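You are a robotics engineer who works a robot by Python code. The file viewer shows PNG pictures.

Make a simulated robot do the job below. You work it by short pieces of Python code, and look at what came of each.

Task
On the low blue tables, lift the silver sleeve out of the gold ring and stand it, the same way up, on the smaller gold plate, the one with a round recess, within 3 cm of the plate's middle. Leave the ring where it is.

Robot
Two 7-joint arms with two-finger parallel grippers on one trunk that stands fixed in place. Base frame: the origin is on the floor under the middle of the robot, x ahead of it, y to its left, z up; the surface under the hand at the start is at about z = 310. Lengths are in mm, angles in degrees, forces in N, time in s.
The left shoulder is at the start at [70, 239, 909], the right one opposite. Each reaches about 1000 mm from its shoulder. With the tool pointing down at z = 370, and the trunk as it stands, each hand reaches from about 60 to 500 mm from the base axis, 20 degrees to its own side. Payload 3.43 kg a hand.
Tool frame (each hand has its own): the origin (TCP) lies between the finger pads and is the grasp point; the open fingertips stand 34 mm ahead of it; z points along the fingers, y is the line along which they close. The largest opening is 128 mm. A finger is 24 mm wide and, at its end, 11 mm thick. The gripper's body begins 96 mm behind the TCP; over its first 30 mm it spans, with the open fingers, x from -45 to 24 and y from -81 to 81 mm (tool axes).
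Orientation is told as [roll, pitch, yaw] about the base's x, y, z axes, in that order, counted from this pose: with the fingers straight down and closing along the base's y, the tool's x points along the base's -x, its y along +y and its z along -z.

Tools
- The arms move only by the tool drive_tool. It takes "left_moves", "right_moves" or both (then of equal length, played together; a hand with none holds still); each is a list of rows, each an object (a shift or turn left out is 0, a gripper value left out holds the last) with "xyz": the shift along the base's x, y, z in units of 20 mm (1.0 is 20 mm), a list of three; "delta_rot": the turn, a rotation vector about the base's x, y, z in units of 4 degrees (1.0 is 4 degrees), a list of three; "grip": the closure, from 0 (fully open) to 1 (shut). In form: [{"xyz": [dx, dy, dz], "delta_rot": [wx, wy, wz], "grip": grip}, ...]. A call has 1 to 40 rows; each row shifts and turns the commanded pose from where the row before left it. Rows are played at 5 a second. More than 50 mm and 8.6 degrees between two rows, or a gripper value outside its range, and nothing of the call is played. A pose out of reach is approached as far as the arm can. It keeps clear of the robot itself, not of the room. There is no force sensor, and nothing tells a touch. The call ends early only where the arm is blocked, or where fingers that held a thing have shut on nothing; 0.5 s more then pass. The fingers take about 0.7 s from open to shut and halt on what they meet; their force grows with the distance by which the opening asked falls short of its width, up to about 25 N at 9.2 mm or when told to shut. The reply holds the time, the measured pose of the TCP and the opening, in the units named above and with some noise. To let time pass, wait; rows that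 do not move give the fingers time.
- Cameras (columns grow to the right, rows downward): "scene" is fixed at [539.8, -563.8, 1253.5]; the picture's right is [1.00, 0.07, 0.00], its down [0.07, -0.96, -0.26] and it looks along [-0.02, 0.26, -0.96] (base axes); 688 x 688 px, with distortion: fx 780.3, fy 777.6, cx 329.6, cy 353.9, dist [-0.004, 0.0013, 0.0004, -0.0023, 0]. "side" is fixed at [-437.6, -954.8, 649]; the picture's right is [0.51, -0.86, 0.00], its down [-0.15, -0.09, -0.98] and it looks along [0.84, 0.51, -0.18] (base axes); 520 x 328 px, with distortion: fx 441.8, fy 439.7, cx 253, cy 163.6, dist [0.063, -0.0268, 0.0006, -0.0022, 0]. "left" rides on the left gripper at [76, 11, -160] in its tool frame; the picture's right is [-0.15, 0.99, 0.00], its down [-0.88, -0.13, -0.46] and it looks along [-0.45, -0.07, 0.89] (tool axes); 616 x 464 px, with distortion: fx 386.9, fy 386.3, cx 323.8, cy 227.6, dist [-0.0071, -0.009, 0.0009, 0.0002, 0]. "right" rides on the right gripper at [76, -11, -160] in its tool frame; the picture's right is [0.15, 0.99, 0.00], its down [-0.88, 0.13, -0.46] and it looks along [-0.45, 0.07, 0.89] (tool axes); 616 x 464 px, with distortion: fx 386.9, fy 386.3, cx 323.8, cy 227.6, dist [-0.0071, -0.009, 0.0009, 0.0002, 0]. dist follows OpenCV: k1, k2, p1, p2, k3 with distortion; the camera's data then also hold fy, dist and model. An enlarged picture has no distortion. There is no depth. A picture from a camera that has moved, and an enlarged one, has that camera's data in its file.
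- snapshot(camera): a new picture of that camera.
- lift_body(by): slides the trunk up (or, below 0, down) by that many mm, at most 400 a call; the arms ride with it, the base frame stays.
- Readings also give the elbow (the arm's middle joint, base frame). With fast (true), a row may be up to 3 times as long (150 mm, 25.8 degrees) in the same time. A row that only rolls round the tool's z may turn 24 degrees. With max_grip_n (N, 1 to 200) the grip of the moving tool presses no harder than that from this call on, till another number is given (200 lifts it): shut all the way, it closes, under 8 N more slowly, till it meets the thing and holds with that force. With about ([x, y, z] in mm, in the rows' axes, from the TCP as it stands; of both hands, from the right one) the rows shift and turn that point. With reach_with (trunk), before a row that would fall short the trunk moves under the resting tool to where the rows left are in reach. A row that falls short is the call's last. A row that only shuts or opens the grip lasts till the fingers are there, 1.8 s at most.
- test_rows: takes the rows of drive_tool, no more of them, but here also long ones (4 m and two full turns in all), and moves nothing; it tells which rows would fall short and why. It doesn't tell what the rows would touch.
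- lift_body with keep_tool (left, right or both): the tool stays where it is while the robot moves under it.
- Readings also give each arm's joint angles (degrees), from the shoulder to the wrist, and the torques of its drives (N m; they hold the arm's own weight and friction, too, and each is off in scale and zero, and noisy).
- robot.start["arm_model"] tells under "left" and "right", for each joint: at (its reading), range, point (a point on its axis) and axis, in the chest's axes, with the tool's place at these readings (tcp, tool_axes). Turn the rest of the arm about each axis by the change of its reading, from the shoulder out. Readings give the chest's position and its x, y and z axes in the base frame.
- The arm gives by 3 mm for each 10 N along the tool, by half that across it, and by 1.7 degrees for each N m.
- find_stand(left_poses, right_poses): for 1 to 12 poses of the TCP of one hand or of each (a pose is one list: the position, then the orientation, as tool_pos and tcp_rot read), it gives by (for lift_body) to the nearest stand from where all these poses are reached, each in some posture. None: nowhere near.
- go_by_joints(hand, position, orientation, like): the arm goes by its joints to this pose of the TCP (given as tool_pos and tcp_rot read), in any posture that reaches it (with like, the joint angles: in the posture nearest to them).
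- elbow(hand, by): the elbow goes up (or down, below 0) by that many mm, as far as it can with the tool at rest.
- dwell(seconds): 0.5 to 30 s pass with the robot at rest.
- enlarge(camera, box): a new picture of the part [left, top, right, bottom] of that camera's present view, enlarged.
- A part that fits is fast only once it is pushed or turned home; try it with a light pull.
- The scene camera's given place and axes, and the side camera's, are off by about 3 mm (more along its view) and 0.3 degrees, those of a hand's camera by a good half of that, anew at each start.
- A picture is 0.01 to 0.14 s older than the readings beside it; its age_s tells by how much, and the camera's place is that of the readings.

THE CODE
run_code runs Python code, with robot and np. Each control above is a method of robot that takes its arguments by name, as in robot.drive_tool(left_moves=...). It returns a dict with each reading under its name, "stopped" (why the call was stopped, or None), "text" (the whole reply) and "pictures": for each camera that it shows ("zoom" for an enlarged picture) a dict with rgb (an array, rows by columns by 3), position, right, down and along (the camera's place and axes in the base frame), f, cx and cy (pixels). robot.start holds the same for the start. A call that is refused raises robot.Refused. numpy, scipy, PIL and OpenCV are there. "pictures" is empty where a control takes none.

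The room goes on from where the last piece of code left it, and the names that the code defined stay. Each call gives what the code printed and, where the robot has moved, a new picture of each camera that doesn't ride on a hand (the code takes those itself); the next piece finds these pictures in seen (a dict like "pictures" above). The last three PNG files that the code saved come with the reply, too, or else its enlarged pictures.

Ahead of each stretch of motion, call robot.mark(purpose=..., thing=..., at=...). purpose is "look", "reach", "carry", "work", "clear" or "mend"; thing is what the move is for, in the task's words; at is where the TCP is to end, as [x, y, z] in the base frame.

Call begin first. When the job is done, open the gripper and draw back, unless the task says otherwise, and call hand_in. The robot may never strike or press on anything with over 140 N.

Request:
begin()

```text
The code runs in /workdir/runs/start0.
clock: 0.0
left_tool_pos: [519.0, -45.6, 544.9]
left_tcp_rot: [0.1, 0.1, 0.1]
left_opening: 127.6
left_joint angles: [51.9, 5.6, -61.4, 100.3, 52.7, -115.3, 76.1]
left_joint torques: [23.51, -6.18, 4.81, 6.31, -0.37, -0.02, -0.23]
left_elbow: [416.1, 253.3, 658.1]
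right_tool_pos: [287.8, -436.2, 561.8]
right_tcp_rot: [0.1, 0.1, 0.1]
right_opening: 128.0
right_joint angles: [-1.4, 99.7, -31.6, 144.1, 67.7, -63.2, 56.8]
right_joint torques: [8.3, 28.93, 6.84, 3.79, 0.03, 0.12, -0.11]
right_elbow: [99.6, -667.1, 964.6]
trunk travel left (down, up): [-389.0, 551.0]
chest position: [1.9, -0.7, 907.4]
chest axes: [[1.0, 0.0004, -0.0029], [-0.0004, 1.0, 0.002], [0.0029, -0.002, 1.0]]
at 0 s; pictures: scene, side
```

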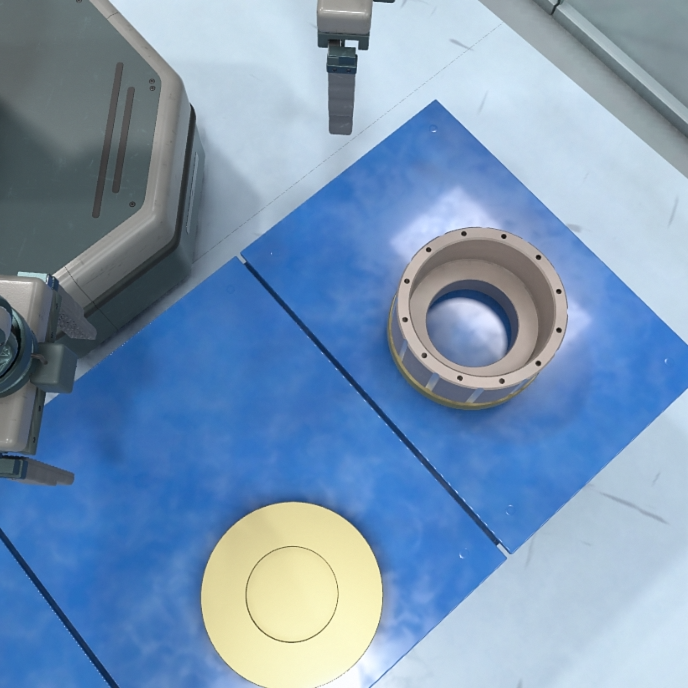

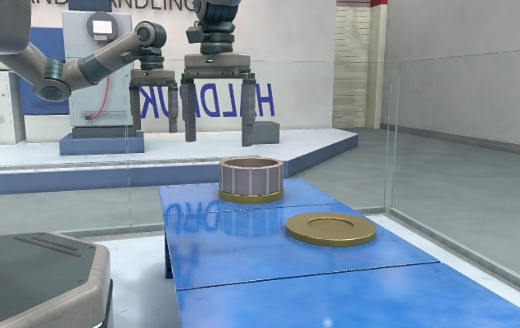

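```python
from PIL import Image
import cv2
print(robot.start.keys())
for k,v in robot.start['pictures'].items():
    print(k,{a:b for a,b in v.items() if a!='rgb'})
print(robot.start['arm_model'])
z1=robot.enlarge(camera='scene',box=[370,210,590,430])['pictures']['zoom']
z2=robot.enlarge(camera='side',box=[205,140,300,215])['pictures']['zoom']
z3=robot.enlarge(camera='side',box=[275,185,390,270])['pictures']['zoom']
for n,z in (('z1',z1),('z2',z2),('z3',z3)):
    Image.fromarray(z['rgb']).save(n+'.png'); print({a:b for a,b in z.items() if a!='rgb'}, z['rgb'].shape)
```

```text
dict_keys(['stopped', 'text', 'clock', 'left_tool_pos', 'left_tcp_rot', 'left_opening', 'left_joint angles', 'left_joint torques', 'left_elbow', 'right_tool_pos', 'right_tcp_rot', 'right_opening', 'right_joint angles', 'right_joint torques', 'right_elbow', 'trunk travel left (down, up)', 'chest position', 'chest axes', 'pictures', 'arm_model'])
scene {'position': array([ 539.8, -563.8, 1253.5]), 'right': array([0.9976, 0.0698, 0.    ]), 'down': array([ 0.0673, -0.9622, -0.264 ]), 'along': array([-0.0184,  0.2633, -0.9645]), 'f': 780.3, 'cx': 329.6, 'cy': 353.9, 'fy': 777.6, 'dist': array([-0.004 ,  0.0013,  0.0004, -0.0023,  0.    ]), 'model': 'radial', 'age_s': 0.032}
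right {'position': array([ 212.7, -447.6,  721.6]), 'right': array([-0.1488,  0.9888,  0.0024]), 'down': array([0.8817, 0.1316, 0.4533]), 'along': array([ 0.4478,  0.0695, -0.8914]), 'f': 386.9, 'cx': 323.8, 'cy': 227.6, 'fy': 386.3, 'dist': array([-0.0071, -0.009 ,  0.0009,  0.0002,  0.    ]), 'model': 'radial', 'age_s': 0.05}
left {'position': array([445.2, -34.6, 704.9]), 'right': array([1.466e-01, 9.892e-01, 1.000e-04]), 'down': array([ 0.8805, -0.1306,  0.4557]), 'along': array([ 0.4508, -0.0668, -0.8902]), 'f': 386.9, 'cx': 323.8, 'cy': 227.6, 'fy': 386.3, 'dist': array([-0.0071, -0.009 ,  0.0009,  0.0002,  0.    ]), 'model': 'radial', 'age_s': 0.052}
side {'position': array([-437.6, -954.8,  649. ]), 'right': array([ 0.5143, -0.8576,  0.    ]), 'down': array([-0.1525, -0.0915, -0.9841]), 'along': array([ 0.8439,  0.5061, -0.1779]), 'f': 441.8, 'cx': 253.0, 'cy': 163.6, 'fy': 439.7, 'dist': array([ 0.063 , -0.0268,  0.0006, -0.0022,  0.    ]), 'model': 'radial', 'age_s': 0.038}
{'left': {'at': [51.89, 5.6, -61.39, 100.29, 52.69, -115.29, 76.08], 'range': [[-66.0, 170.0], [-23.0, 147.0], [-147.0, 147.0], [2.0, 144.0], [-164.0, 164.0], [-115.0, 115.0], [-172.0, 172.0]], 'point': [[67.4, 165.1, 0.2], [67.4, 241.3, 0.1], [168.3, 253.7, -78.6], [415.5, 254.0, -251.5], [466.0, 157.7, -222.9], [515.4, -42.9, -124.2], [515.7, -43.1, -179.2]], 'axis': [[0.0, -1.0, 0.002], [0.6149, 0.0016, 0.7886], [-0.7849, -0.0963, 0.6121], [-0.503, -0.478, -0.7201], [-0.2159, 0.8762, -0.4309], [-0.9705, -0.241, -0.0038], [-0.0047, 0.003, 1.0]], 'slides': [False, False, False, False, False, False, False], 'tcp': [516.6, -43.6, -360.2], 'tool_axes': [[-1.0, -0.0006, -0.0047], [-0.0005, 1.0, -0.003], [0.0047, -0.003, -1.0]]}, 'right': {'at': [-1.39, 99.65, -31.61, 144.12, 67.74, -63.21, 56.81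], 'range': [[-66.0, 170.0], [-23.0, 147.0], [-147.0, 147.0], [2.0, 144.0], [-164.0, 164.0], [-115.0, 115.0], [-172.0, 172.0]], 'point': [[67.4, -161.5, 0.9], [67.4, -237.6, 1.0], [67.9, -364.3, 22.8], [96.4, -662.7, 56.2], [171.4, -603.5, -3.2], [283.5, -432.7, -106.4], [283.7, -432.8, -161.4]], 'axis': [[0.0, -1.0, 0.002], [-0.9998, 0.0, 0.0214], [0.0036, -0.9855, 0.1696], [0.5419, 0.1444, 0.8279], [0.4897, 0.7464, -0.4507], [0.8374, -0.5466, 0.0047], [0.0039, -0.0025, -1.0]], 'slides': [False, False, False, False, False, False, False], 'tcp': [284.4, -433.3, -342.4], 'tool_axes': [[-1.0, -0.001, -0.0039], [-0.001, 1.0, -0.0025], [0.0039, -0.0025, -1.0]]}}
{'position': array([ 539.8, -563.8, 1253.5]), 'right': array([0.9976, 0.0698, 0.    ]), 'down': array([ 0.0673, -0.9622, -0.264 ]), 'along': array([-0.0184,  0.2633, -0.9645]), 'f': 2427.0, 'cx': -125.3, 'cy': 450.1, 'age_s': 0.032} (688, 688, 3)
{'position': array([-437.6, -954.8,  649. ]), 'right': array([ 0.5143, -0.8576,  0.    ]), 'down': array([-0.1525, -0.0915, -0.9841]), 'along': array([ 0.8439,  0.5061, -0.1779]), 'f': 1922.1, 'cx': 262.1, 'cy': 102.9, 'age_s': 0.038} (327, 520, 3)
{'position': array([-437.6, -954.8,  649. ]), 'right': array([ 0.5143, -0.8576,  0.    ]), 'down': array([-0.1525, -0.0915, -0.9841]), 'along': array([ 0.8439,  0.5061, -0.1779]), 'f': 1699.9, 'cx': -45.0, 'cy': -82.4, 'age_s': 0.038} (327, 520, 3)
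at 0 s; pictures: z1.png, z2.png, z3.png
```

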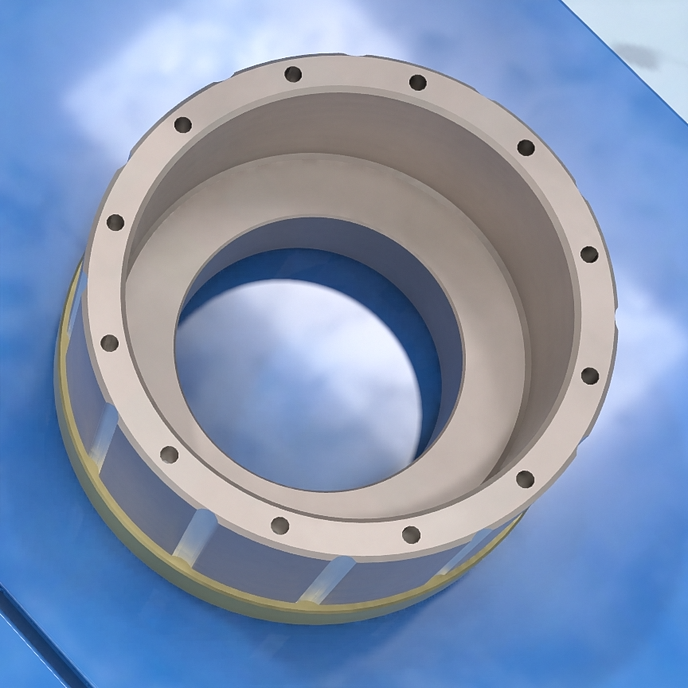

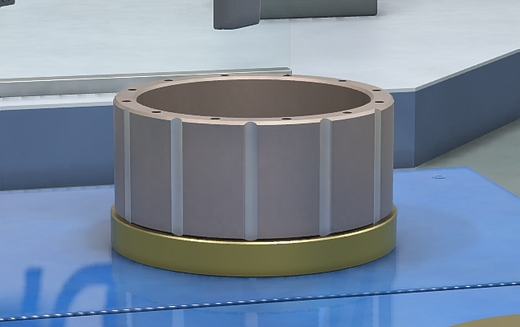

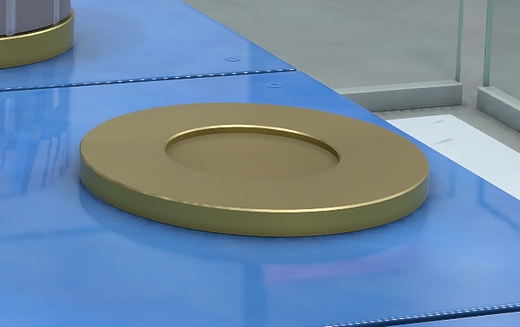

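```python
pl=robot.snapshot(camera='left')['pictures']['left']; pr=robot.snapshot(camera='right')['pictures']['right']
z4=robot.enlarge(camera='scene',box=[185,480,400,688])['pictures']['zoom']
Image.fromarray(pl['rgb']).save('l.png');Image.fromarray(pr['rgb']).save('r.png');Image.fromarray(z4['rgb']).save('z4.png')
print({a:b for a,b in z4.items() if a!='rgb'})
```

```text
{'position': array([ 539.8, -563.8, 1253.5]), 'right': array([0.9976, 0.0698, 0.    ]), 'down': array([ 0.0673, -0.9622, -0.264 ]), 'along': array([-0.0184,  0.2633, -0.9645]), 'f': 2494.1, 'cx': 461.5, 'cy': -394.2, 'age_s': 0.032}
at 0 s; pictures: l.png, r.png, z4.png
```

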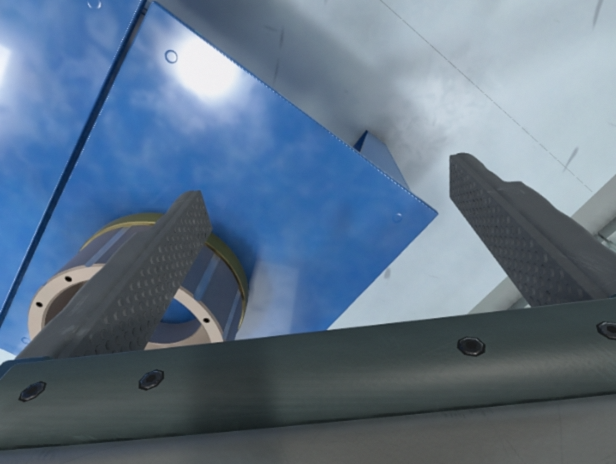

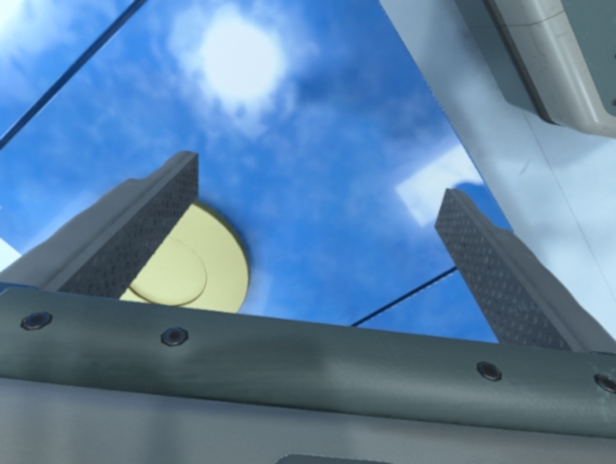

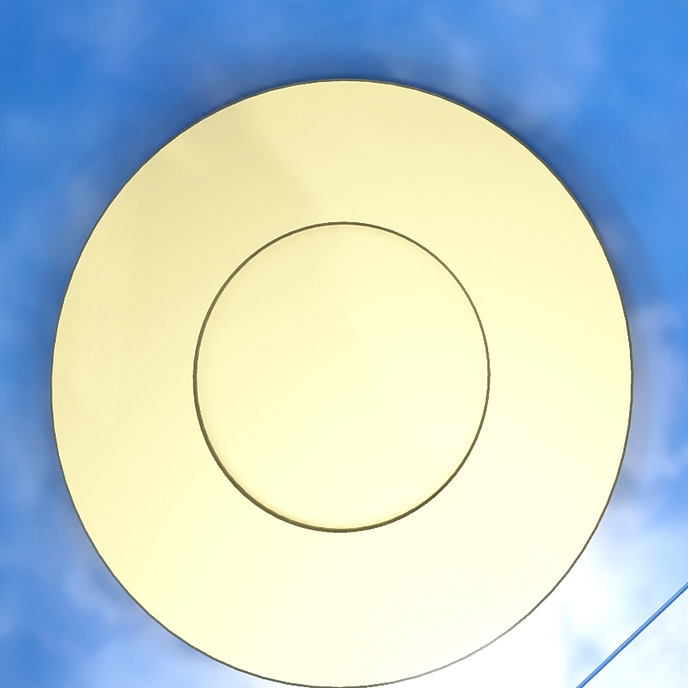

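```python
from scipy.optimize import least_squares
def ray(c,u,v):
    if 'dist' in c:
        K=np.array([[c['f'],0,c['cx']],[0,c['fy'],c['cy']],[0,0,1]])
        x,y=cv2.undistortPoints(np.array([[[u,v]]],float),K,np.array(c['dist']))[0,0]
    else:
        x,y=(u-c['cx'])/c['f'],(v-c['cy'])/c['f']
    d=x*np.array(c['right'])+y*np.array(c['down'])+np.array(c['along'])
    return np.array(c['position']),d/np.linalg.norm(d)
def atz(c,u,v,z):
    o,d=ray(c,u,v); return o+d*(z-o[2])/d[2]
def proj(c,P):
    P=np.atleast_2d(P)-c['position']
    Q=np.stack([P@c['right'],P@c['down'],P@c['along']],1)
    if 'dist' in c:
        K=np.array([[c['f'],0,c['cx']],[0,c['fy'],c['cy']],[0,0,1]])
        return cv2.projectPoints(Q,np.zeros(3),np.zeros(3),K,np.array(c['dist']))[0][:,0]
    return np.stack([c['f']*Q[:,0]/Q[:,2]+c['cx'],c['f']*Q[:,1]/Q[:,2]+c['cy']],1)
def tri(obs):
    A=np.zeros((3,3));b=np.zeros(3)
    for c,u,v in obs:
        o,d=ray(c,u,v);M=np.eye(3)-np.outer(d,d);A+=M;b+=M@o
    P=np.linalg.solve(A,b)
    return P,[np.round(proj(c,P)[0]-[u,v],1) for c,u,v in obs]
def circ(x,y,z,r,n=720):
    t=np.linspace(0,2*np.pi,n,endpoint=False)
    return np.stack([x+r*np.cos(t),y+r*np.sin(t),z+0*t],1)
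def fitc(P):
    P=np.array(P)[:,:2]
    A=np.c_[2*P,np.ones(len(P))];s=np.linalg.lstsq(A,(P**2).sum(1),rcond=None)[0]
    r=np.sqrt(s[2]+s[0]**2+s[1]**2);return s[0],s[1],r,np.std(np.linalg.norm(P-s[:2],axis=1))
holes=[(293,74),(417.5,82.5),(526,148),(589.5,254.5),(590,376),(525.5,479.5),(411,535),(280,526),(169.5,454.5),(109.5,343),(115.5,222.5),(183,125)]
for z in (380,400,410,420):
    print(z,fitc([atz(z1,u,v,z) for u,v in holes]))
    print(np.round(proj(z2,np.array([atz(z1,u,v,z) for u,v in holes])),0).tolist())
S=robot.start['pictures']
print(tri([(S['scene'],436,99),(S['left'],438,212)]))
print(tri([(S['scene'],433.5,130),(S['left'],398,218),(z2,439,176.5)]))
z5=robot.enlarge(camera='side',box=[212,148,292,208])['pictures']['zoom']
Image.fromarray(z5['rgb']).resize((1560,981),Image.BICUBIC).save('z5.png')
print({a:b for a,b in z5.items() if a!='rgb'})
```

```text
380 (np.float64(699.2628854201822), np.float64(-253.21039456467054), np.float64(93.77895318404916), np.float64(0.10398457465652212))
[[114.0, 134.0], [152.0, 123.0], [210.0, 117.0], [274.0, 118.0], [330.0, 124.0], [365.0, 135.0], [367.0, 149.0], [334.0, 161.0], [271.0, 168.0], [197.0, 168.0], [137.0, 160.0], [107.0, 148.0]]
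400 (np.float64(695.6117603962497), np.float64(-260.32177648648735), np.float64(91.6317533401072), np.float64(0.10160370288418831))
[[121.0, 109.0], [158.0, 99.0], [216.0, 93.0], [279.0, 94.0], [334.0, 99.0], [369.0, 110.0], [371.0, 122.0], [338.0, 133.0], [276.0, 140.0], [204.0, 140.0], [145.0, 133.0], [115.0, 121.0]]
410 (np.float64(693.7861978842842), np.float64(-263.8774674473937), np.float64(90.55815341814001), np.float64(0.10041326699803362))
[[125.0, 96.0], [162.0, 86.0], [219.0, 81.0], [281.0, 81.0], [336.0, 87.0], [371.0, 97.0], [373.0, 109.0], [340.0, 119.0], [279.0, 126.0], [208.0, 126.0], [149.0, 119.0], [119.0, 108.0]]
420 (np.float64(691.9606353723173), np.float64(-267.433158408302), np.float64(89.48455349616668), np.float64(0.0992228311118727))
[[129.0, 83.0], [165.0, 74.0], [222.0, 69.0], [284.0, 69.0], [339.0, 74.0], [373.0, 84.0], [375.0, 95.0], [343.0, 105.0], [282.0, 112.0], [211.0, 111.0], [153.0, 105.0], [123.0, 94.0]]
(array([641.97493872,  64.55286942, 315.86064841]), [array([-0.2,  0.3]), array([0.3, 0.3])])
(array([ 669.79798408, -141.20914209,  391.23367213]), [array([27.9, 83.3]), array([-146.6,   78.1]), array([-353.9,  -59.3])])
{'position': array([-437.6, -954.8,  649. ]), 'right': array([ 0.5143, -0.8576,  0.    ]), 'down': array([-0.1525, -0.0915, -0.9841]), 'along': array([ 0.8439,  0.5061, -0.1779]), 'f': 2400.7, 'cx': 265.3, 'cy': 85.0, 'age_s': 0.038}
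at 0 s; pictures: z5.png
```

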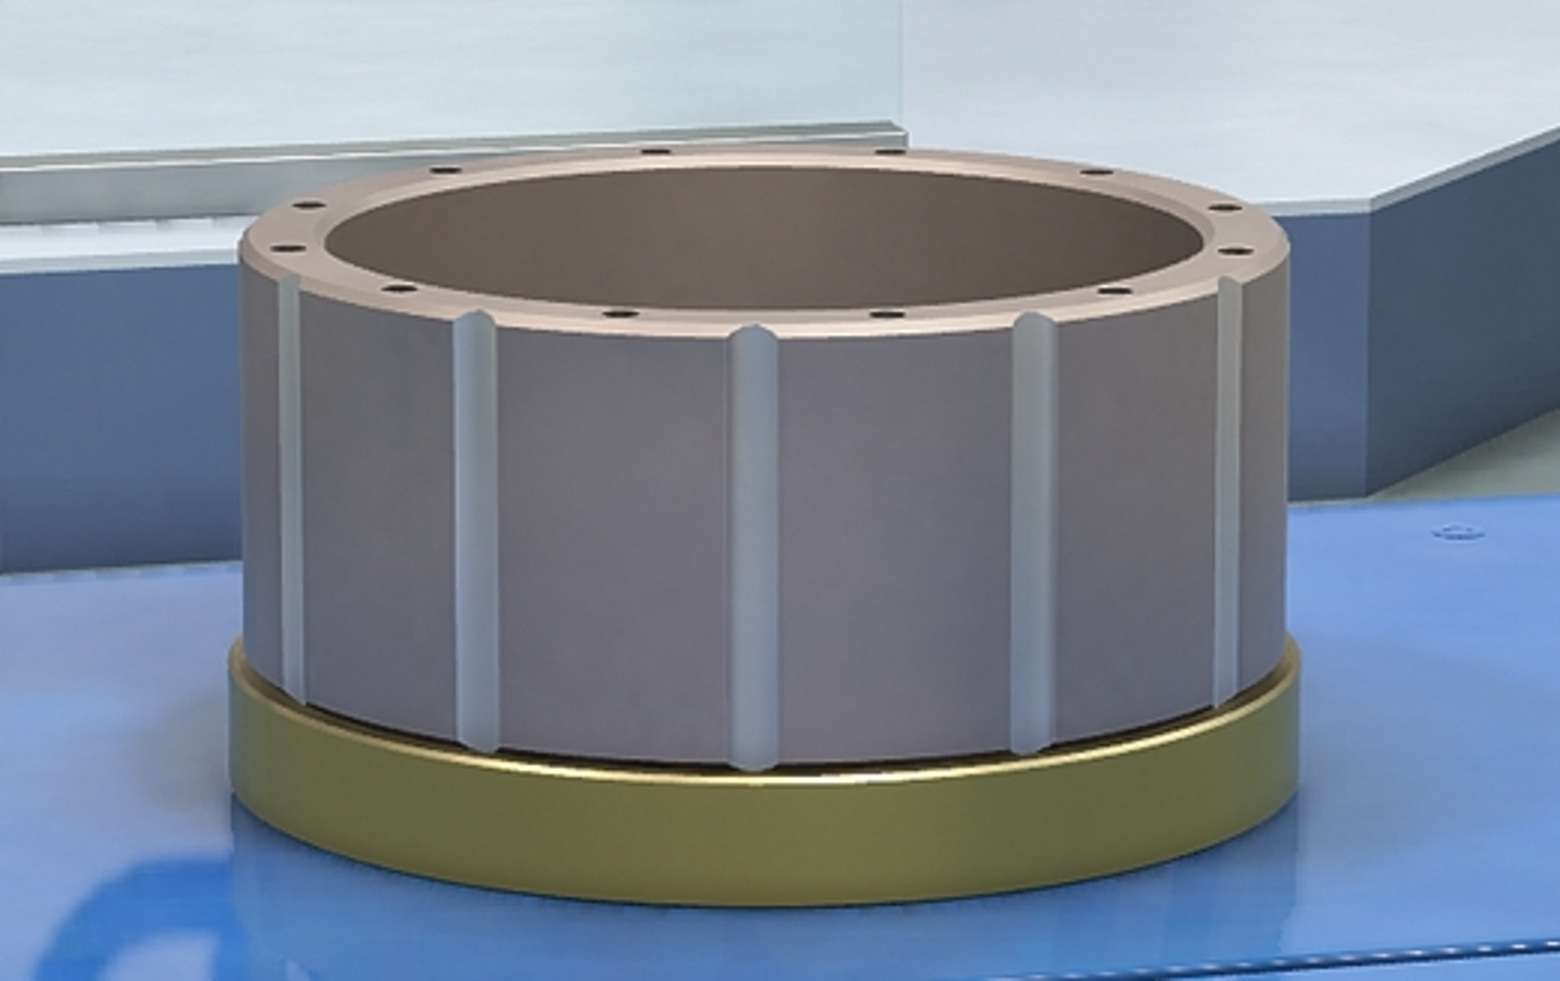

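```python
h5=[(309,205),(444,170),(655,151),(890,152),(1096,172),(1225,207),(1236,251),(1114,291),(886,314),(620,314),(399,289),(288,248)]
h5=[((u+.5)/3-.5,(v+.5)/3-.5) for u,v in h5]
Ps=[]
for a,b in zip(holes,h5):
    P,e=tri([(z1,*a),(z5,*b)]);Ps.append(P);print(P.round(1),e)
Ps=np.array(Ps);print(Ps.mean(0),fitc(Ps))
zt=Ps[:,2].mean()
# in the left camera
print(proj(pl,Ps).round(1))
zl=robot.enlarge(camera='left',box=[10,190,270,370])['pictures']['zoom']
Image.fromarray(zl['rgb']).resize((1232,928),Image.BICUBIC).save('zl.png')
print(zl['rgb'].shape,(proj(zl,Ps)*2+.5).round(1))
```

```text
[ 670.4 -180.3  415.5] [array([2.1, 4.1]), array([-2.9, -0.7])]
[ 716.8 -180.3  415.5] [array([1.9, 3.7]), array([-2.6, -0.5])]
[ 757.1 -203.8  415.5] [array([1.8, 3.7]), array([-2.4, -0.4])]
[ 780.3 -244.1  415.4] [array([1.9, 4. ]), array([-2.6, -0.4])]
[ 780.1 -290.8  415.4] [array([1.9, 4. ]), array([-2.7, -0.3])]
[ 756.9 -331.2  415.5] [array([2. , 4.3]), array([-2.9, -0.3])]
[ 716.4 -354.5  415.4] [array([2.1, 4.6]), array([-3.2, -0.3])]
[ 670.  -354.4  415.4] [array([2. , 4.4]), array([-3.1, -0.3])]
[ 629.9 -330.8  415.5] [array([2. , 4.4]), array([-3.2, -0.5])]
[ 606.7 -290.5  415.4] [array([2.1, 4.4]), array([-3.2, -0.6])]
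[ 606.8 -243.9  415.5] [array([2.1, 4.2]), array([-3.1, -0.7])]
[ 630.1 -203.7  415.6] [array([2., 4.]), array([-2.9, -0.7])]
[ 693.47308525 -267.35734839  415.46838934] (np.float64(693.5244956814958), np.float64(-267.36926860751294), np.float64(89.94032505866102), np.float64(0.11872928094265273))
[[207.3 317.1]
 [220.3 352.7]
 [209.1 382.9]
 [179.5 401.3]
 [139.  405.2]
 [ 95.9 394.4]
 [ 59.  369.9]
 [ 37.9 336.4]
 [ 40.5 301.7]
 [ 69.7 276.1]
 [118.5 269.9]
 [170.1 285.8]]
(462, 616, 3) [[ 939.1  634. ]
 [ 999.8  800.8]
 [ 947.   942.8]
 [ 807.6 1029.7]
 [ 616.5 1049. ]
 [ 412.4  999.3]
 [ 237.4  884.9]
 [ 137.2  727.2]
 [ 150.6  563.2]
 [ 290.2  442.4]
 [ 521.6  413.2]
 [ 764.6  487.5]]
at 0 s; pictures: zl.png
```

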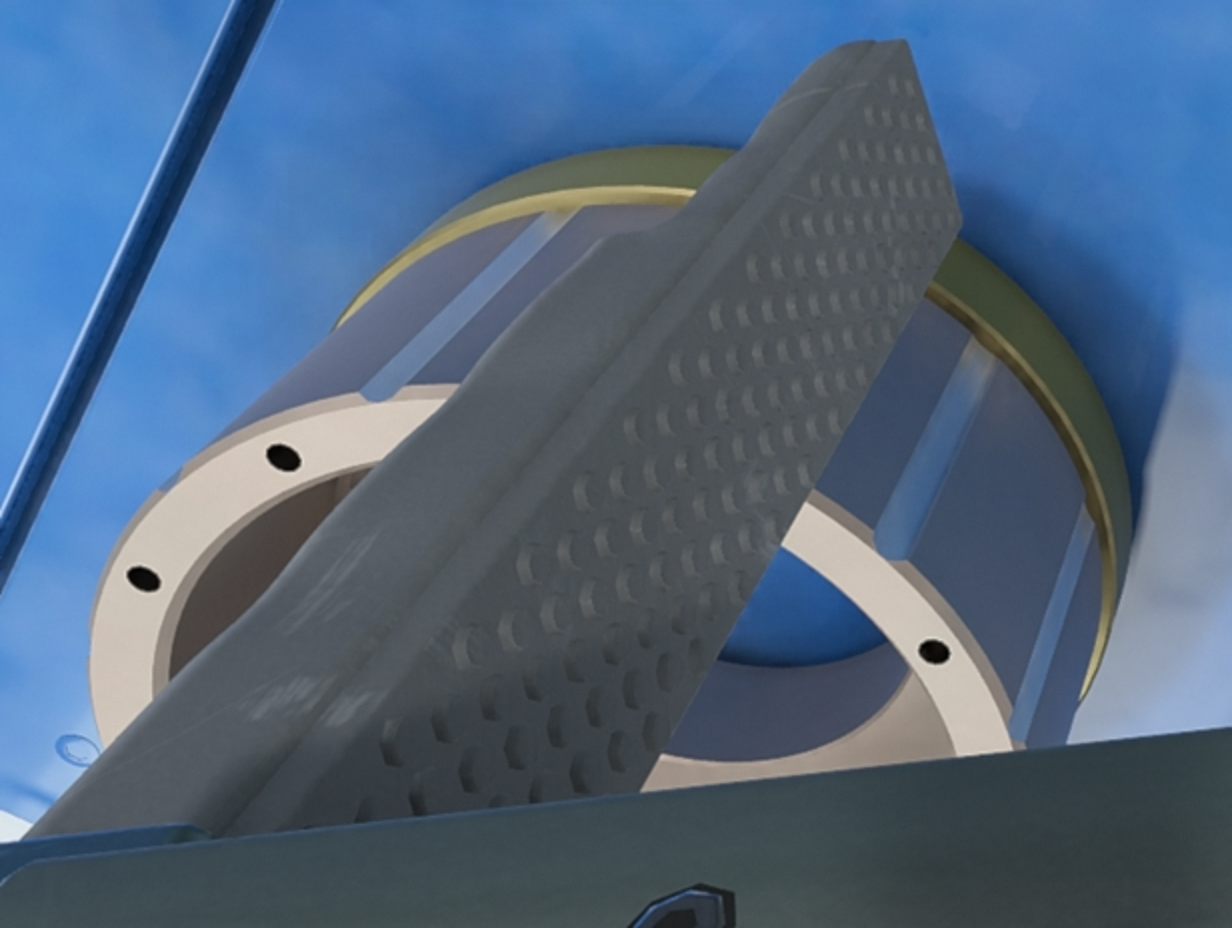

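```python
for i,(u,v) in ((0,(934,652)),(8,(144,578)),(9,(283,458))):
    u,v=(u-.5)/2,(v-.5)/2
    print(tri([(z1,*holes[i]),(zl,u,v)]),tri([(z5,*h5[i]),(zl,u,v)]),tri([(z1,*holes[i]),(z5,*h5[i]),(zl,u,v)]))
# radii in scene zoom at top level
c0=np.array(fitc([atz(z1,u,v,zt) for u,v in holes])[:2]);print(c0)
def rr(c,u,v,z,c0=c0): return np.linalg.norm(atz(c,u,v,z)[:2]-c0)
print('outer',rr(z1,617,310,zt-2),rr(z1,82,310,zt-2),rr(z1,320,53,zt-2))
print('inner',rr(z1,574,320,zt-2),rr(z1,127,290,zt-2),rr(z1,340,93,zt-2))
# fit z,r for concentric circles
def fitzr(c,pts,c0=c0):
    f=lambda p:[rr(c,u,v,p[0],c0)-p[1] for u,v in pts]
    s=least_squares(f,[350,70]);return s.x.round(1),s.fun.round(1)
print('floor outer',fitzr(z1,[(320,152),(531,365),(200,189),(450,202),(128,295)]))
print('floor hole',fitzr(z1,[(320,217),(465,365),(174,345),(325,492)]))
print('hole bottom',fitzr(z1,[(300,248),(441,390),(400,290),(200,290)]))
# side
c1=np.array(fitc([atz(z5,u,v,zt) for u,v in h5])[:2]);print(c1)
def side_z(u,v,r,c1):
    o,d=ray(z5,(u+.5)/3-.5,(v+.5)/3-.5)
    a=d[:2]@d[:2];b=2*d[:2]@(o[:2]-c1);cc=(o[:2]-c1)@(o[:2]-c1)-r*r
    t=(-b-np.sqrt(b*b-4*a*cc))/2/a;return (o+t*d).round(1)
def side_r(u,v,c1):
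    o,d=ray(z5,(u+.5)/3-.5,(v+.5)/3-.5);n=np.array([-d[1],d[0]]);n/=np.linalg.norm(n);return (o[:2]-c1)@n
print([side_r(*p,c1) for p in [(238,260),(1290,260),(244,640),(1287,640),(228,670),(1301,670),(324,243),(1204,243)]])
print(side_z(800,338,100,c1),side_z(800,762,100,c1),side_z(800,783,102,c1),side_z(800,906,102,c1))
# plate
for z in (325,330,335):
    print(z,fitc([atz(z4,u,v,z) for u,v in [(343,81),(53,385),(631,375),(340,686)]]),fitc([atz(z4,u,v,z) for u,v in [(343,223),(194,378),(489,375),(340,531)]]))
    print('  ',fitc([atz(z3,u,v,z) for u,v in [(80,150),(429,165),(250,103),(270,210)]]),fitc([atz(z3,u,v,z) for u,v in [(165,149),(340,155),(250,125)]]))
```

```text
(array([ 669.67701707, -180.39873505,  420.67046946]), [array([ 2.4, -1.5]), array([-1.6, -2. ])]) (array([ 673.29330812, -181.45380321,  415.66763112]), [array([ 1.7, -1.5]), array([ 1.8, -3. ])]) (array([ 671.11069732, -180.799089  ,  416.8301344 ]), [array([4.5, 4. ]), array([-1.5, -3. ]), array([ 1. , -5.4])])
(array([ 629.6270062 , -329.99207854,  419.45618588]), [array([ 2.6, -0.9]), array([-1.6, -1.9])]) (array([ 632.00375216, -332.2763573 ,  415.8097666 ]), [array([ 1.2, -1.4]), array([ 2. , -2.3])]) (array([ 630.50935655, -331.14556309,  416.60370532]), [array([4.1, 4.5]), array([-2.1, -2.6]), array([ 1.5, -4.4])])
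(array([ 606.48017121, -289.89500187,  419.66748075]), [array([ 2.7, -0.9]), array([-1.6, -2.1])]) (array([ 608.8049564 , -292.03527983,  415.64777187]), [array([ 1.4, -1.4]), array([ 2. , -2.5])]) (array([ 607.32543873, -290.92077617,  416.55381127]), [array([4.1, 4.6]), array([-1.9, -2.8]), array([ 1.6, -4.6])])
[ 692.78790923 -265.8218577 ]
outer 97.34764616473127 97.87421107688293 98.16973966573966
inner 81.65625443001922 81.28004238467248 81.7487377942163
floor outer (array([363.6,  78.1]), array([ 0.4,  0.9, -0.2, -0.8, -0.4]))
floor hole (array([350.8,  56.5]), array([-0.2,  0.2,  0.2, -0.2]))
hole bottom (array([317.4,  55.1]), array([ 0.2, -0.3, -0.1,  0.1]))
[ 692.5030776  -269.80926819]
[np.float64(97.70291397837914), np.float64(-97.9349914520533), np.float64(97.57527025014309), np.float64(-98.2557631253582), np.float64(100.6406893730343), np.float64(-100.9428908143733), np.float64(81.7498082510927), np.float64(-81.96687442790518)]
[ 610.4 -326.9  413.7] [ 610.4 -326.9  338.3] [ 608.7 -328.   335.1] [ 608.7 -328.   312.9]
325 (np.float64(499.4822438833345), np.float64(-596.2033664891809), np.float64(102.84631209366783), np.float64(0.01808401981114205)) (np.float64(499.28046690442835), np.float64(-596.3404251212165), np.float64(52.44644128906911), np.float64(0.047935720996470456))
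   (np.float64(507.0579000938834), np.float64(-598.7414946696654), np.float64(104.02634622856361), np.float64(0.2425703300971474)) (np.float64(508.2168318349875), np.float64(-598.4795130037033), np.float64(52.59265471725511), np.float64(1.8809741696632377e-10))
330 (np.float64(499.69935619414076), np.float64(-596.0288734009239), np.float64(102.29248165697547), np.float64(0.017986636828825283)) (np.float64(499.4986657902416), np.float64(-596.1651939681665), np.float64(52.16401564938579), np.float64(0.0476775857192216))
   (np.float64(492.4798460800885), np.float64(-604.2362246901945), np.float64(102.42100137935643), np.float64(0.23882696080550855)) (np.float64(493.6208930720832), np.float64(-603.978285951184), np.float64(51.781039675325616), np.float64(1.9363394079456871e-10))
335 (np.float64(499.9164685049463), np.float64(-595.8543803126679), np.float64(101.73865122028434), np.float64(0.017889253846568875)) (np.float64(499.71686467605446), np.float64(-595.9899628151179), np.float64(51.88159000970049), np.float64(0.047419450441884))
   (np.float64(477.90179206629335), np.float64(-609.7309547107253), np.float64(100.81565653014806), np.float64(0.23508359151388264)) (np.float64(479.0249543091813), np.float64(-609.4770588986638), np.float64(50.969424633395995), np.float64(1.982690721152863e-10))
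at 0 s; pictures: none, as the robot has not moved
```

```python
za=robot.enlarge(camera='scene',box=[460,220,575,335])['pictures']['zoom']
zb=robot.enlarge(camera='scene',box=[460,295,575,410])['pictures']['zoom']
zc=robot.enlarge(camera='scene',box=[383,240,498,355])['pictures']['zoom']
for n,z in (('za',za),('zb',zb),('zc',zc)):
    Image.fromarray(z['rgb']).save(n+'.png')
```

```text
at 0 s; pictures: za.png, zb.png, zc.png
```

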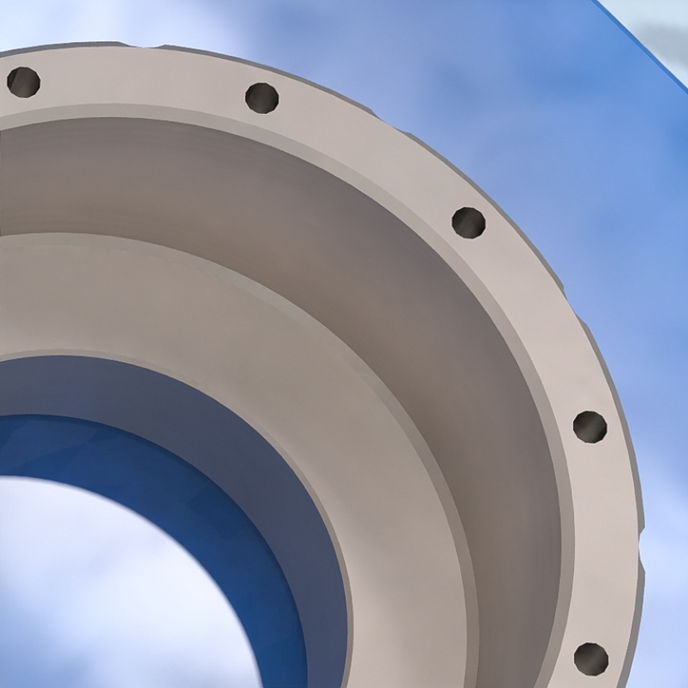

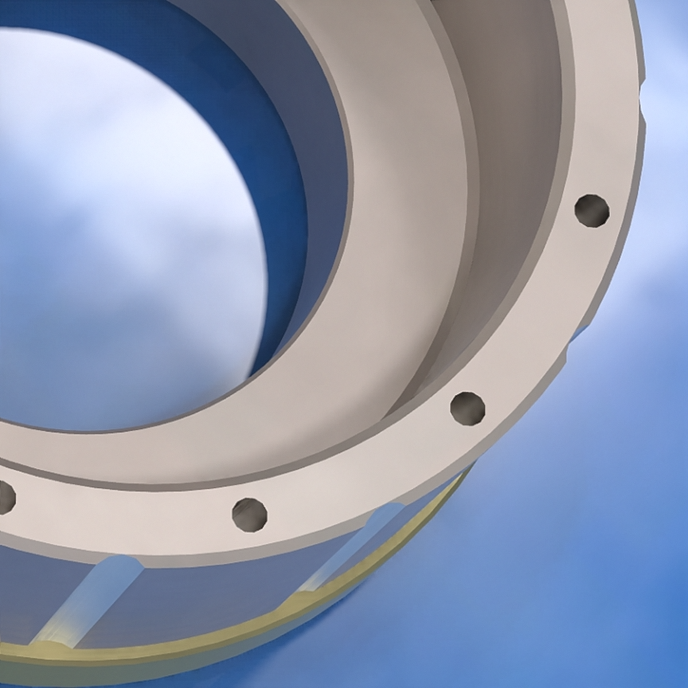

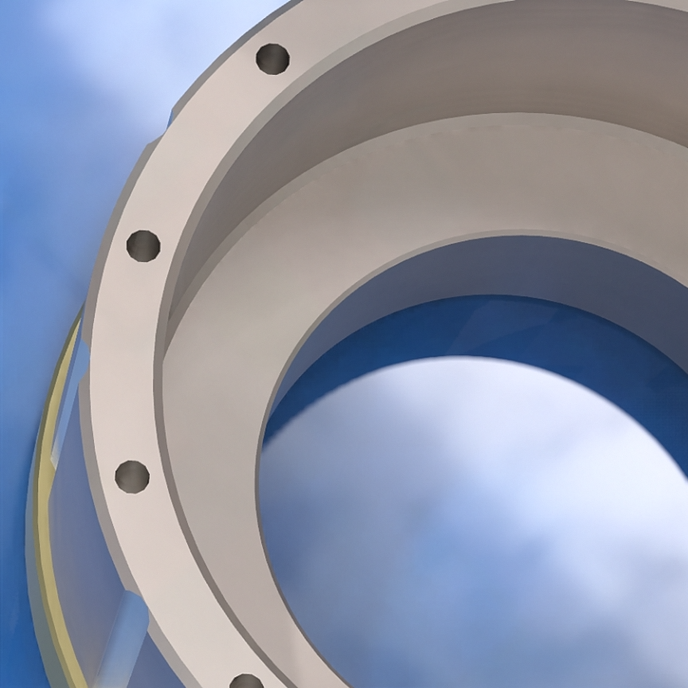

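```python
def fitzr2(obs):
    f=lambda p:[rr(c,u,v,p[0],c0)-p[1] for c,u,v in obs]
    s=least_squares(f,[350,70]);return s.x.round(1),s.fun.round(1)
print('wall bottom',fitzr2([(za,55,232),(za,479,635),(za,300,305),(zb,479,190),(zb,424,389),(zc,520,112),(zc,168,340),(zc,300,177)]))
print('wall top',fitzr2([(za,110,117),(za,561,540),(zb,130,491),(zc,163,390)]))
print('hole top',fitzr2([(za,60,355),(za,348,620),(zb,85,431),(zc,259,480),(zc,520,236)]))
print('hole bot',fitzr2([(za,30,414),(za,307,670),(zb,272,361),(zc,490,294),(zc,300,375)]))
C=np.array([693.5,-267.3]);PL=np.array([499.8,-598.5])
for az in (-90,-120,-150,180):
    d=np.array([np.cos(np.radians(az)),np.sin(np.radians(az))])*89.7
    yaw=(az+90+180)%360-180
    poses=[[*(C+d),460,0,0,yaw],[*(C+d),392,0,0,yaw],[*(PL+d),460,0,0,yaw],[*(PL+d),405,0,0,yaw]]
    print(az,robot.find_stand(right_poses=poses))
for az in (90,120):
    d=np.array([np.cos(np.radians(az)),np.sin(np.radians(az))])*89.7
    yaw=az-90
    print(az,robot.find_stand(left_poses=[[*(C+d),392,0,0,yaw]]),robot.find_stand(left_poses=[[*(PL+d),405,0,0,yaw]]))
```

```text
wall bottom (array([356.2,  81.3]), array([ 0.1, -0.3,  0.2, -0.4,  1.2,  0. , -0.8, -0.1]))
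wall top (array([411.8,  82.4]), array([ 0.3, -0.2,  0.7, -0.8]))
hole top (array([351.2,  55.9]), array([ 0.2, -0.2, -0. ,  0.1, -0.1]))
hole bot (array([315.6,  56. ]), array([ 0.1, -0.6, -0. ,  0.1,  0.3]))
-90 {'stopped': None, 'text': 'by: -200.0', 'by': -200.0, 'pictures': {}}
-120 {'stopped': None, 'text': 'by: -100.0', 'by': -100.0, 'pictures': {}}
-150 {'stopped': None, 'text': 'by: 0.0', 'by': 0.0, 'pictures': {}}
180 {'stopped': None, 'text': 'by: 0.0', 'by': 0.0, 'pictures': {}}
90 {'stopped': None, 'text': 'by: None', 'by': None, 'pictures': {}} {'stopped': None, 'text': 'by: None', 'by': None, 'pictures': {}}
120 {'stopped': None, 'text': 'by: -200.0', 'by': -200.0, 'pictures': {}} {'stopped': None, 'text': 'by: None', 'by': None, 'pictures': {}}
at 0 s; pictures: scene, side
```

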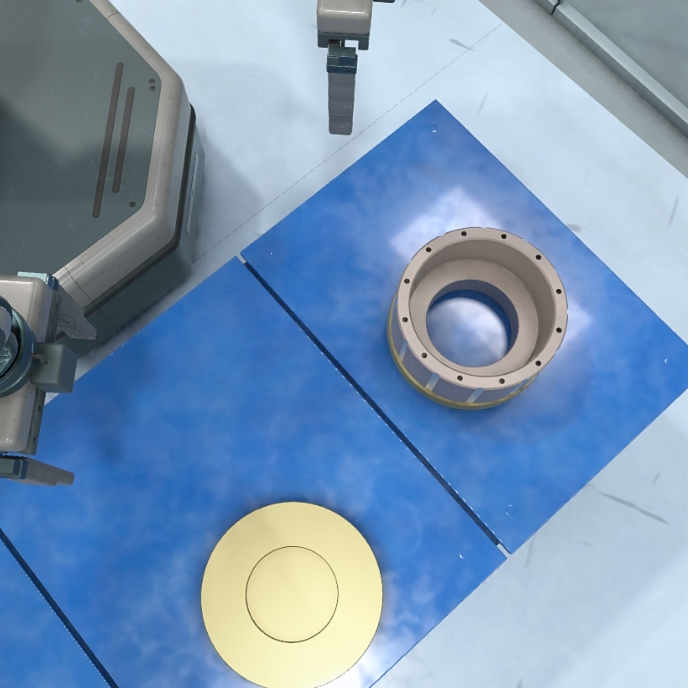

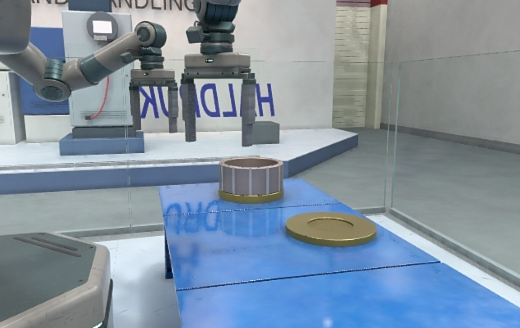

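```python
from scipy.spatial.transform import Rotation as R
from scipy.interpolate import CubicSpline
def Rot(rpy): return R.from_euler('xyz',rpy,degrees=True)
def ease(n):
    t=np.arange(n+1)/n; return (1-np.cos(np.pi*t))/2
def bez(pts,s):
    pts=[np.array(p,float) for p in pts]
    t=np.linspace(0,1,400)[:,None];Q=[p[None]+0*t for p in pts]
    while len(Q)>1: Q=[a*(1-t)+b*t for a,b in zip(Q[:-1],Q[1:])]
    Q=Q[0];L=np.r_[0,np.cumsum(np.linalg.norm(np.diff(Q,axis=0),axis=1))]
    if L[-1]<1e-6: return np.repeat(Q[:1],len(s),0)
    return np.stack([np.interp(s*L[-1],L,Q[:,i]) for i in range(3)],1)
def mkrows(pts,R0,R1,n,g0=None,g1=None):
    s=ease(n);P=bez(pts,s);w=(R1*R0.inv()).as_rotvec(degrees=True)
    rows=[]
    for i in range(n):
        r={'xyz':((P[i+1]-P[i])/20).tolist(),'delta_rot':(w*(s[i+1]-s[i])/4).tolist()}
        if g1 is not None: r['grip']=float(g0+(g1-g0)*s[i+1])
        rows.append(r)
    return rows
def show(r):
    for k in ('stopped','clock','right_tool_pos','right_tcp_rot','right_opening','right_joint angles','right_joint torques','right_elbow','chest position'): print(k,r.get(k))
az=-150;dr=np.array([np.cos(np.radians(az)),np.sin(np.radians(az))])
G=C+dr*89.5
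p0=np.array(robot.start['right_tool_pos']);R0=Rot(robot.start['right_tcp_rot']);Rg=Rot([0,0,-60])
rows1=mkrows([p0,[*G,565],[*G,478]],R0,Rg,14,0,0.58)
test=rows1+[{'xyz':[0,0,-82/20]},{'xyz':[0,0,70/20]},{'xyz':[*((PL-C)/20),0]},{'xyz':[0,0,-55/20]}]
print(G,robot.test_rows(right_moves=test)['text'])
print(max(np.linalg.norm(r['xyz'])*20 for r in rows1),max(np.linalg.norm(r['delta_rot'])*4 for r in rows1))
```

```text
[ 615.99072636 -312.05      ] every row is in reach
42.42742325892648 6.6867611392476345
at 0 s; pictures: scene, side
```

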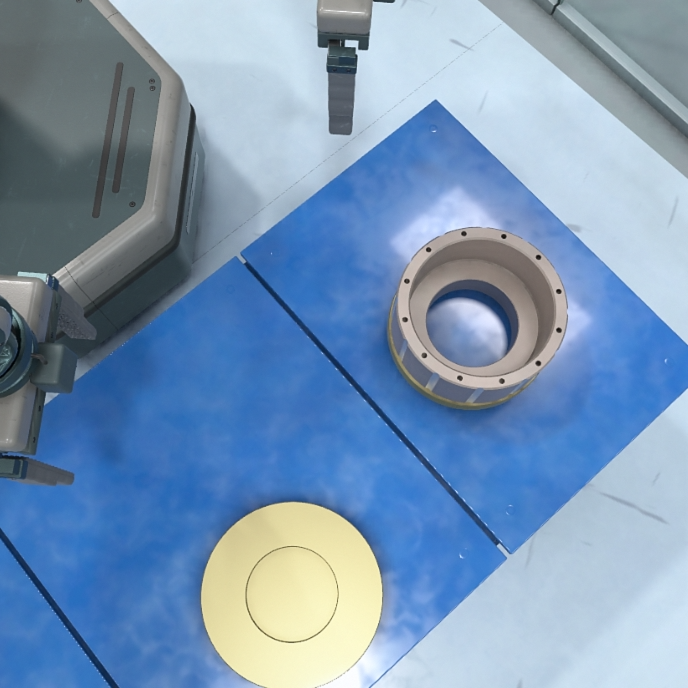

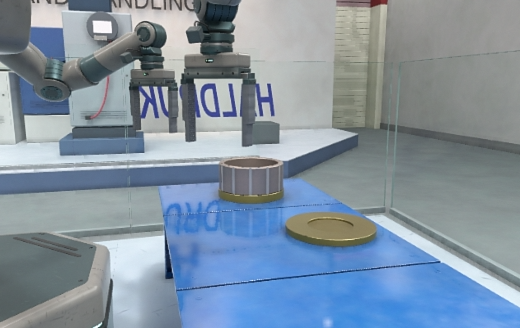

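```python
robot.mark(purpose='reach',thing='silver sleeve',at=[float(G[0]),float(G[1]),397.])
r=robot.drive_tool(right_moves=rows1);show(r);r_above=r
print(r['pictures'].keys())
pr=robot.snapshot(camera='right')['pictures']['right']
def overlay(c,pts,name,s=2):
    im=cv2.resize(c['rgb'],None,fx=s,fy=s,interpolation=cv2.INTER_CUBIC)
    for u,v in proj(c,pts):
        if abs(u)<5000 and abs(v)<5000: cv2.circle(im,(int(round((u+.5)*s-.5)),int(round((v+.5)*s-.5))),2,(255,0,0),-1)
    Image.fromarray(im).save(name)
overlay(pr,Ps,'r.png');print((proj(pr,Ps)*2+.5).round())
```

```text
stopped None
clock 4.2
right_tool_pos [614.0, -310.0, 480.7]
right_tcp_rot [-0.3, 0.2, -60.2]
right_opening 54.3
right_joint angles [45.9, 39.8, -49.1, 92.8, 57.7, -99.3, 98.4]
right_joint torques [28.63, 10.98, 9.69, 6.49, 0.11, 0.09, -0.02]
right_elbow [332.1, -496.5, 683.1]
chest position [2.4, -1.6, 908.4]
dict_keys([])
[[1117.   99.]
 [1218.  212.]
 [1228.  358.]
 [1161.  488.]
 [1049.  577.]
 [ 919.  616.]
 [ 794.  601.]
 [ 695.  533.]
 [ 646.  418.]
 [ 669.  274.]
 [ 778.  140.]
 [ 948.   70.]]
at 4 s; pictures: scene, side, r.png
```

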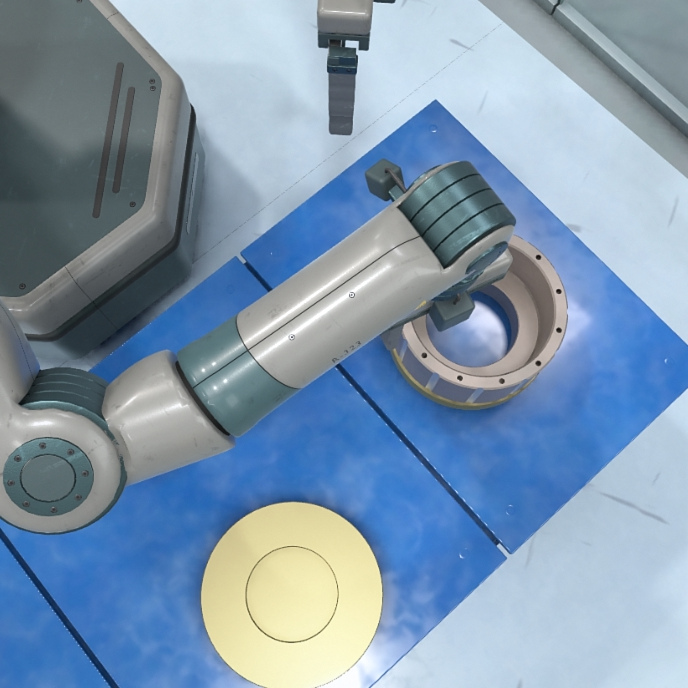

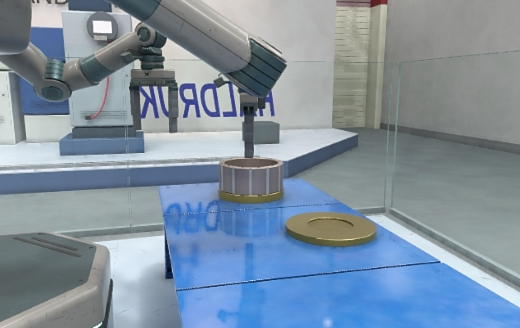

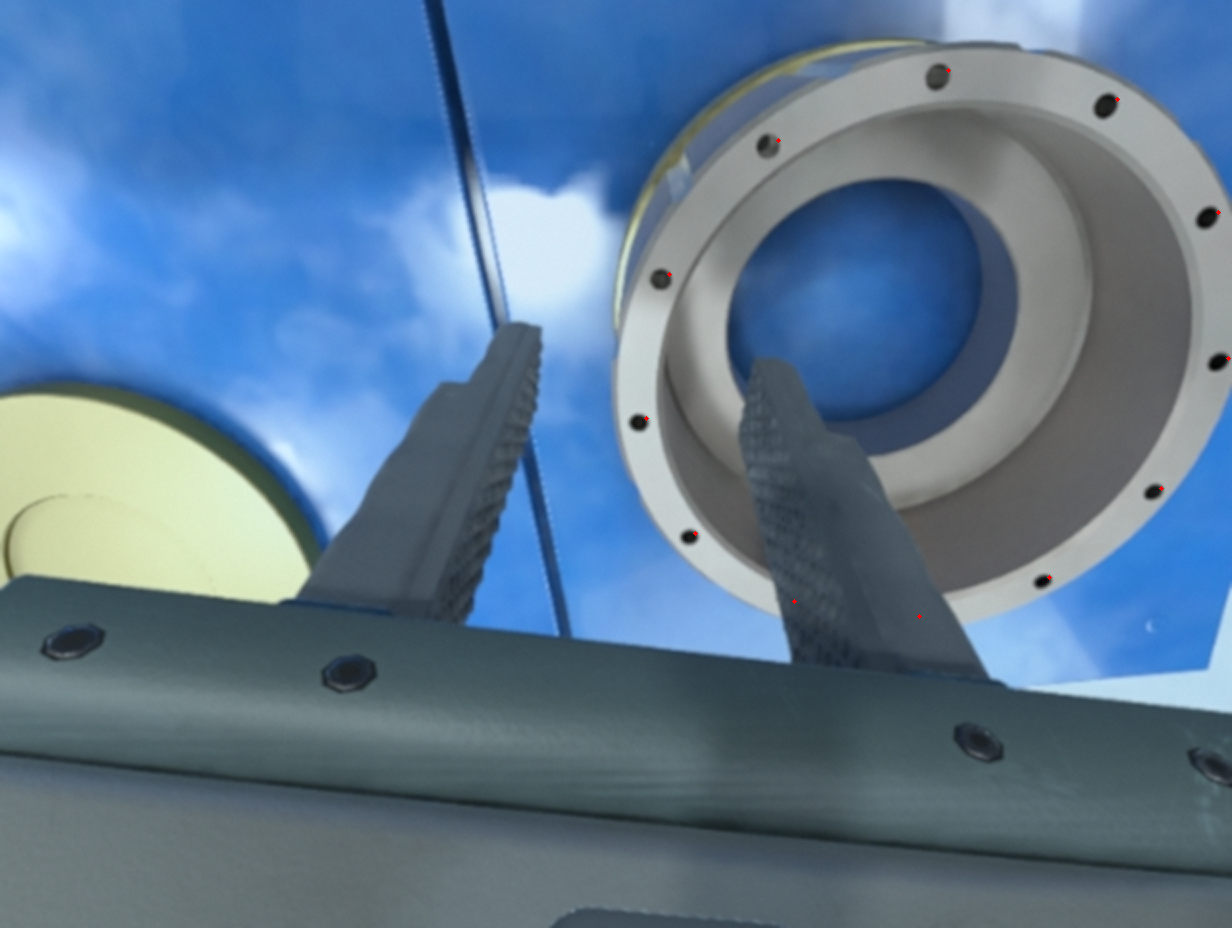

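```python
ang0=np.radians(105-30*np.arange(12))
Hm=np.stack([90*np.cos(ang0),90*np.sin(ang0),0*ang0],1)
def pose_fit(obs,x0):
    def f(p):
        W=R.from_rotvec(p[3:],degrees=True).apply(Hm)+p[:3]
        return np.concatenate([proj(c,W[i])[0]-[u,v] for c,i,u,v in obs])
    s=least_squares(f,x0);return s.x,np.abs(s.fun).max()
d2=lambda u:(u+.5)/2-.5
ob=[(pr,i,d2(u),d2(v)) for i,(u,v) in {0:(1106,105),1:(1208,217),2:(1218,362),3:(1153.5,491.5),4:(1043,581),7:(689,536.5),8:(638.5,422.5),9:(660.5,279),10:(768,145.5),11:(937.5,76)}.items()]
x,e=pose_fit(ob,[693,-267,416,0,0,0]);print(x.round(2),e)
Rt=Rot(r['right_tcp_rot'])*R.from_matrix(np.diag([-1.,1,-1]))
tp=np.array(r['right_tool_pos'])
print((proj(pr,tp+Rt.apply([[12,27.1,34],[12,-27.1,34],[-12,27.1,34],[-12,-27.1,34]]))*2+.5).round())
print(pr['position'],Rt.inv().apply(pr['position']-tp))
for k in range(4):
    s=robot.snapshot(camera='right');print(s.get('right_tool_pos'),s['pictures']['right']['position'],s['text'][:100])
```

```text
[ 6.9260e+02 -2.6988e+02  4.1543e+02 -2.0000e-01  6.0000e-02 -3.0000e-02] 0.21009644494608892
[[754. 348.]
 [549. 318.]
 [736. 429.]
 [541. 403.]]
[ 569.1 -249.9  640.7] [  75.02488515   -9.93079722 -159.68927915]
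None [ 569.1 -249.9  640.7] taken
None [ 569.1 -249.9  640.7] taken
None [ 569.1 -249.9  640.7] taken
None [ 569.1 -249.9  640.7] taken
at 4 s; pictures: none, as the robot has not moved
```

```python
C=np.array([693.0,-268.3]);G=C+dr*89.5
p=np.array(r['right_tool_pos'])
rows=mkrows([p,[*G,440],[*G,396.5]],Rot(r['right_tcp_rot']),Rg,8,0.58,0.66)
r=robot.drive_tool(right_moves=rows);show(r);r_down=r
if r['stopped'] is None and abs(r['right_tool_pos'][2]-396.5)<4:
    r=robot.drive_tool(right_moves=[{'grip':1.0}]);show(r);r_grip=r
pr=robot.snapshot(camera='right')['pictures']['right']
overlay(pr,Hm+x[:3],'r.png');print((proj(pr,Hm+x[:3])*2+.5).round())
```

```text
stopped None
clock 6.2
right_tool_pos [616.9, -313.7, 395.0]
right_tcp_rot [0.1, -0.3, -59.7]
right_opening 44.3
right_joint angles [41.6, 37.5, -52.0, 84.5, 53.0, -89.4, 94.0]
right_joint torques [27.15, 11.16, 8.76, 6.34, 0.02, 0.21, -0.12]
right_elbow [322.9, -480.3, 657.7]
chest position [2.4, -1.6, 908.2]
stopped None
clock 7.2
right_tool_pos [615.1, -313.0, 395.6]
right_tcp_rot [0.0, -0.2, -59.1]
right_opening 15.3
right_joint angles [41.6, 37.6, -52.1, 84.7, 53.2, -89.5, 93.4]
right_joint torques [29.13, 12.22, 9.76, 6.52, -0.15, 0.58, 0.36]
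right_elbow [322.9, -480.3, 657.7]
chest position [2.1, -1.5, 908.2]
[[1386.  132.]
 [1504.  306.]
 [1477.  506.]
 [1354.  672.]
 [1185.  778.]
 [1004.  821.]
 [ 835.  802.]
 [ 702.  720.]
 [ 634.  574.]
 [ 672.  378.]
 [ 849.  181.]
 [1130.   77.]]
at 7 s; pictures: scene, side, r.png
```

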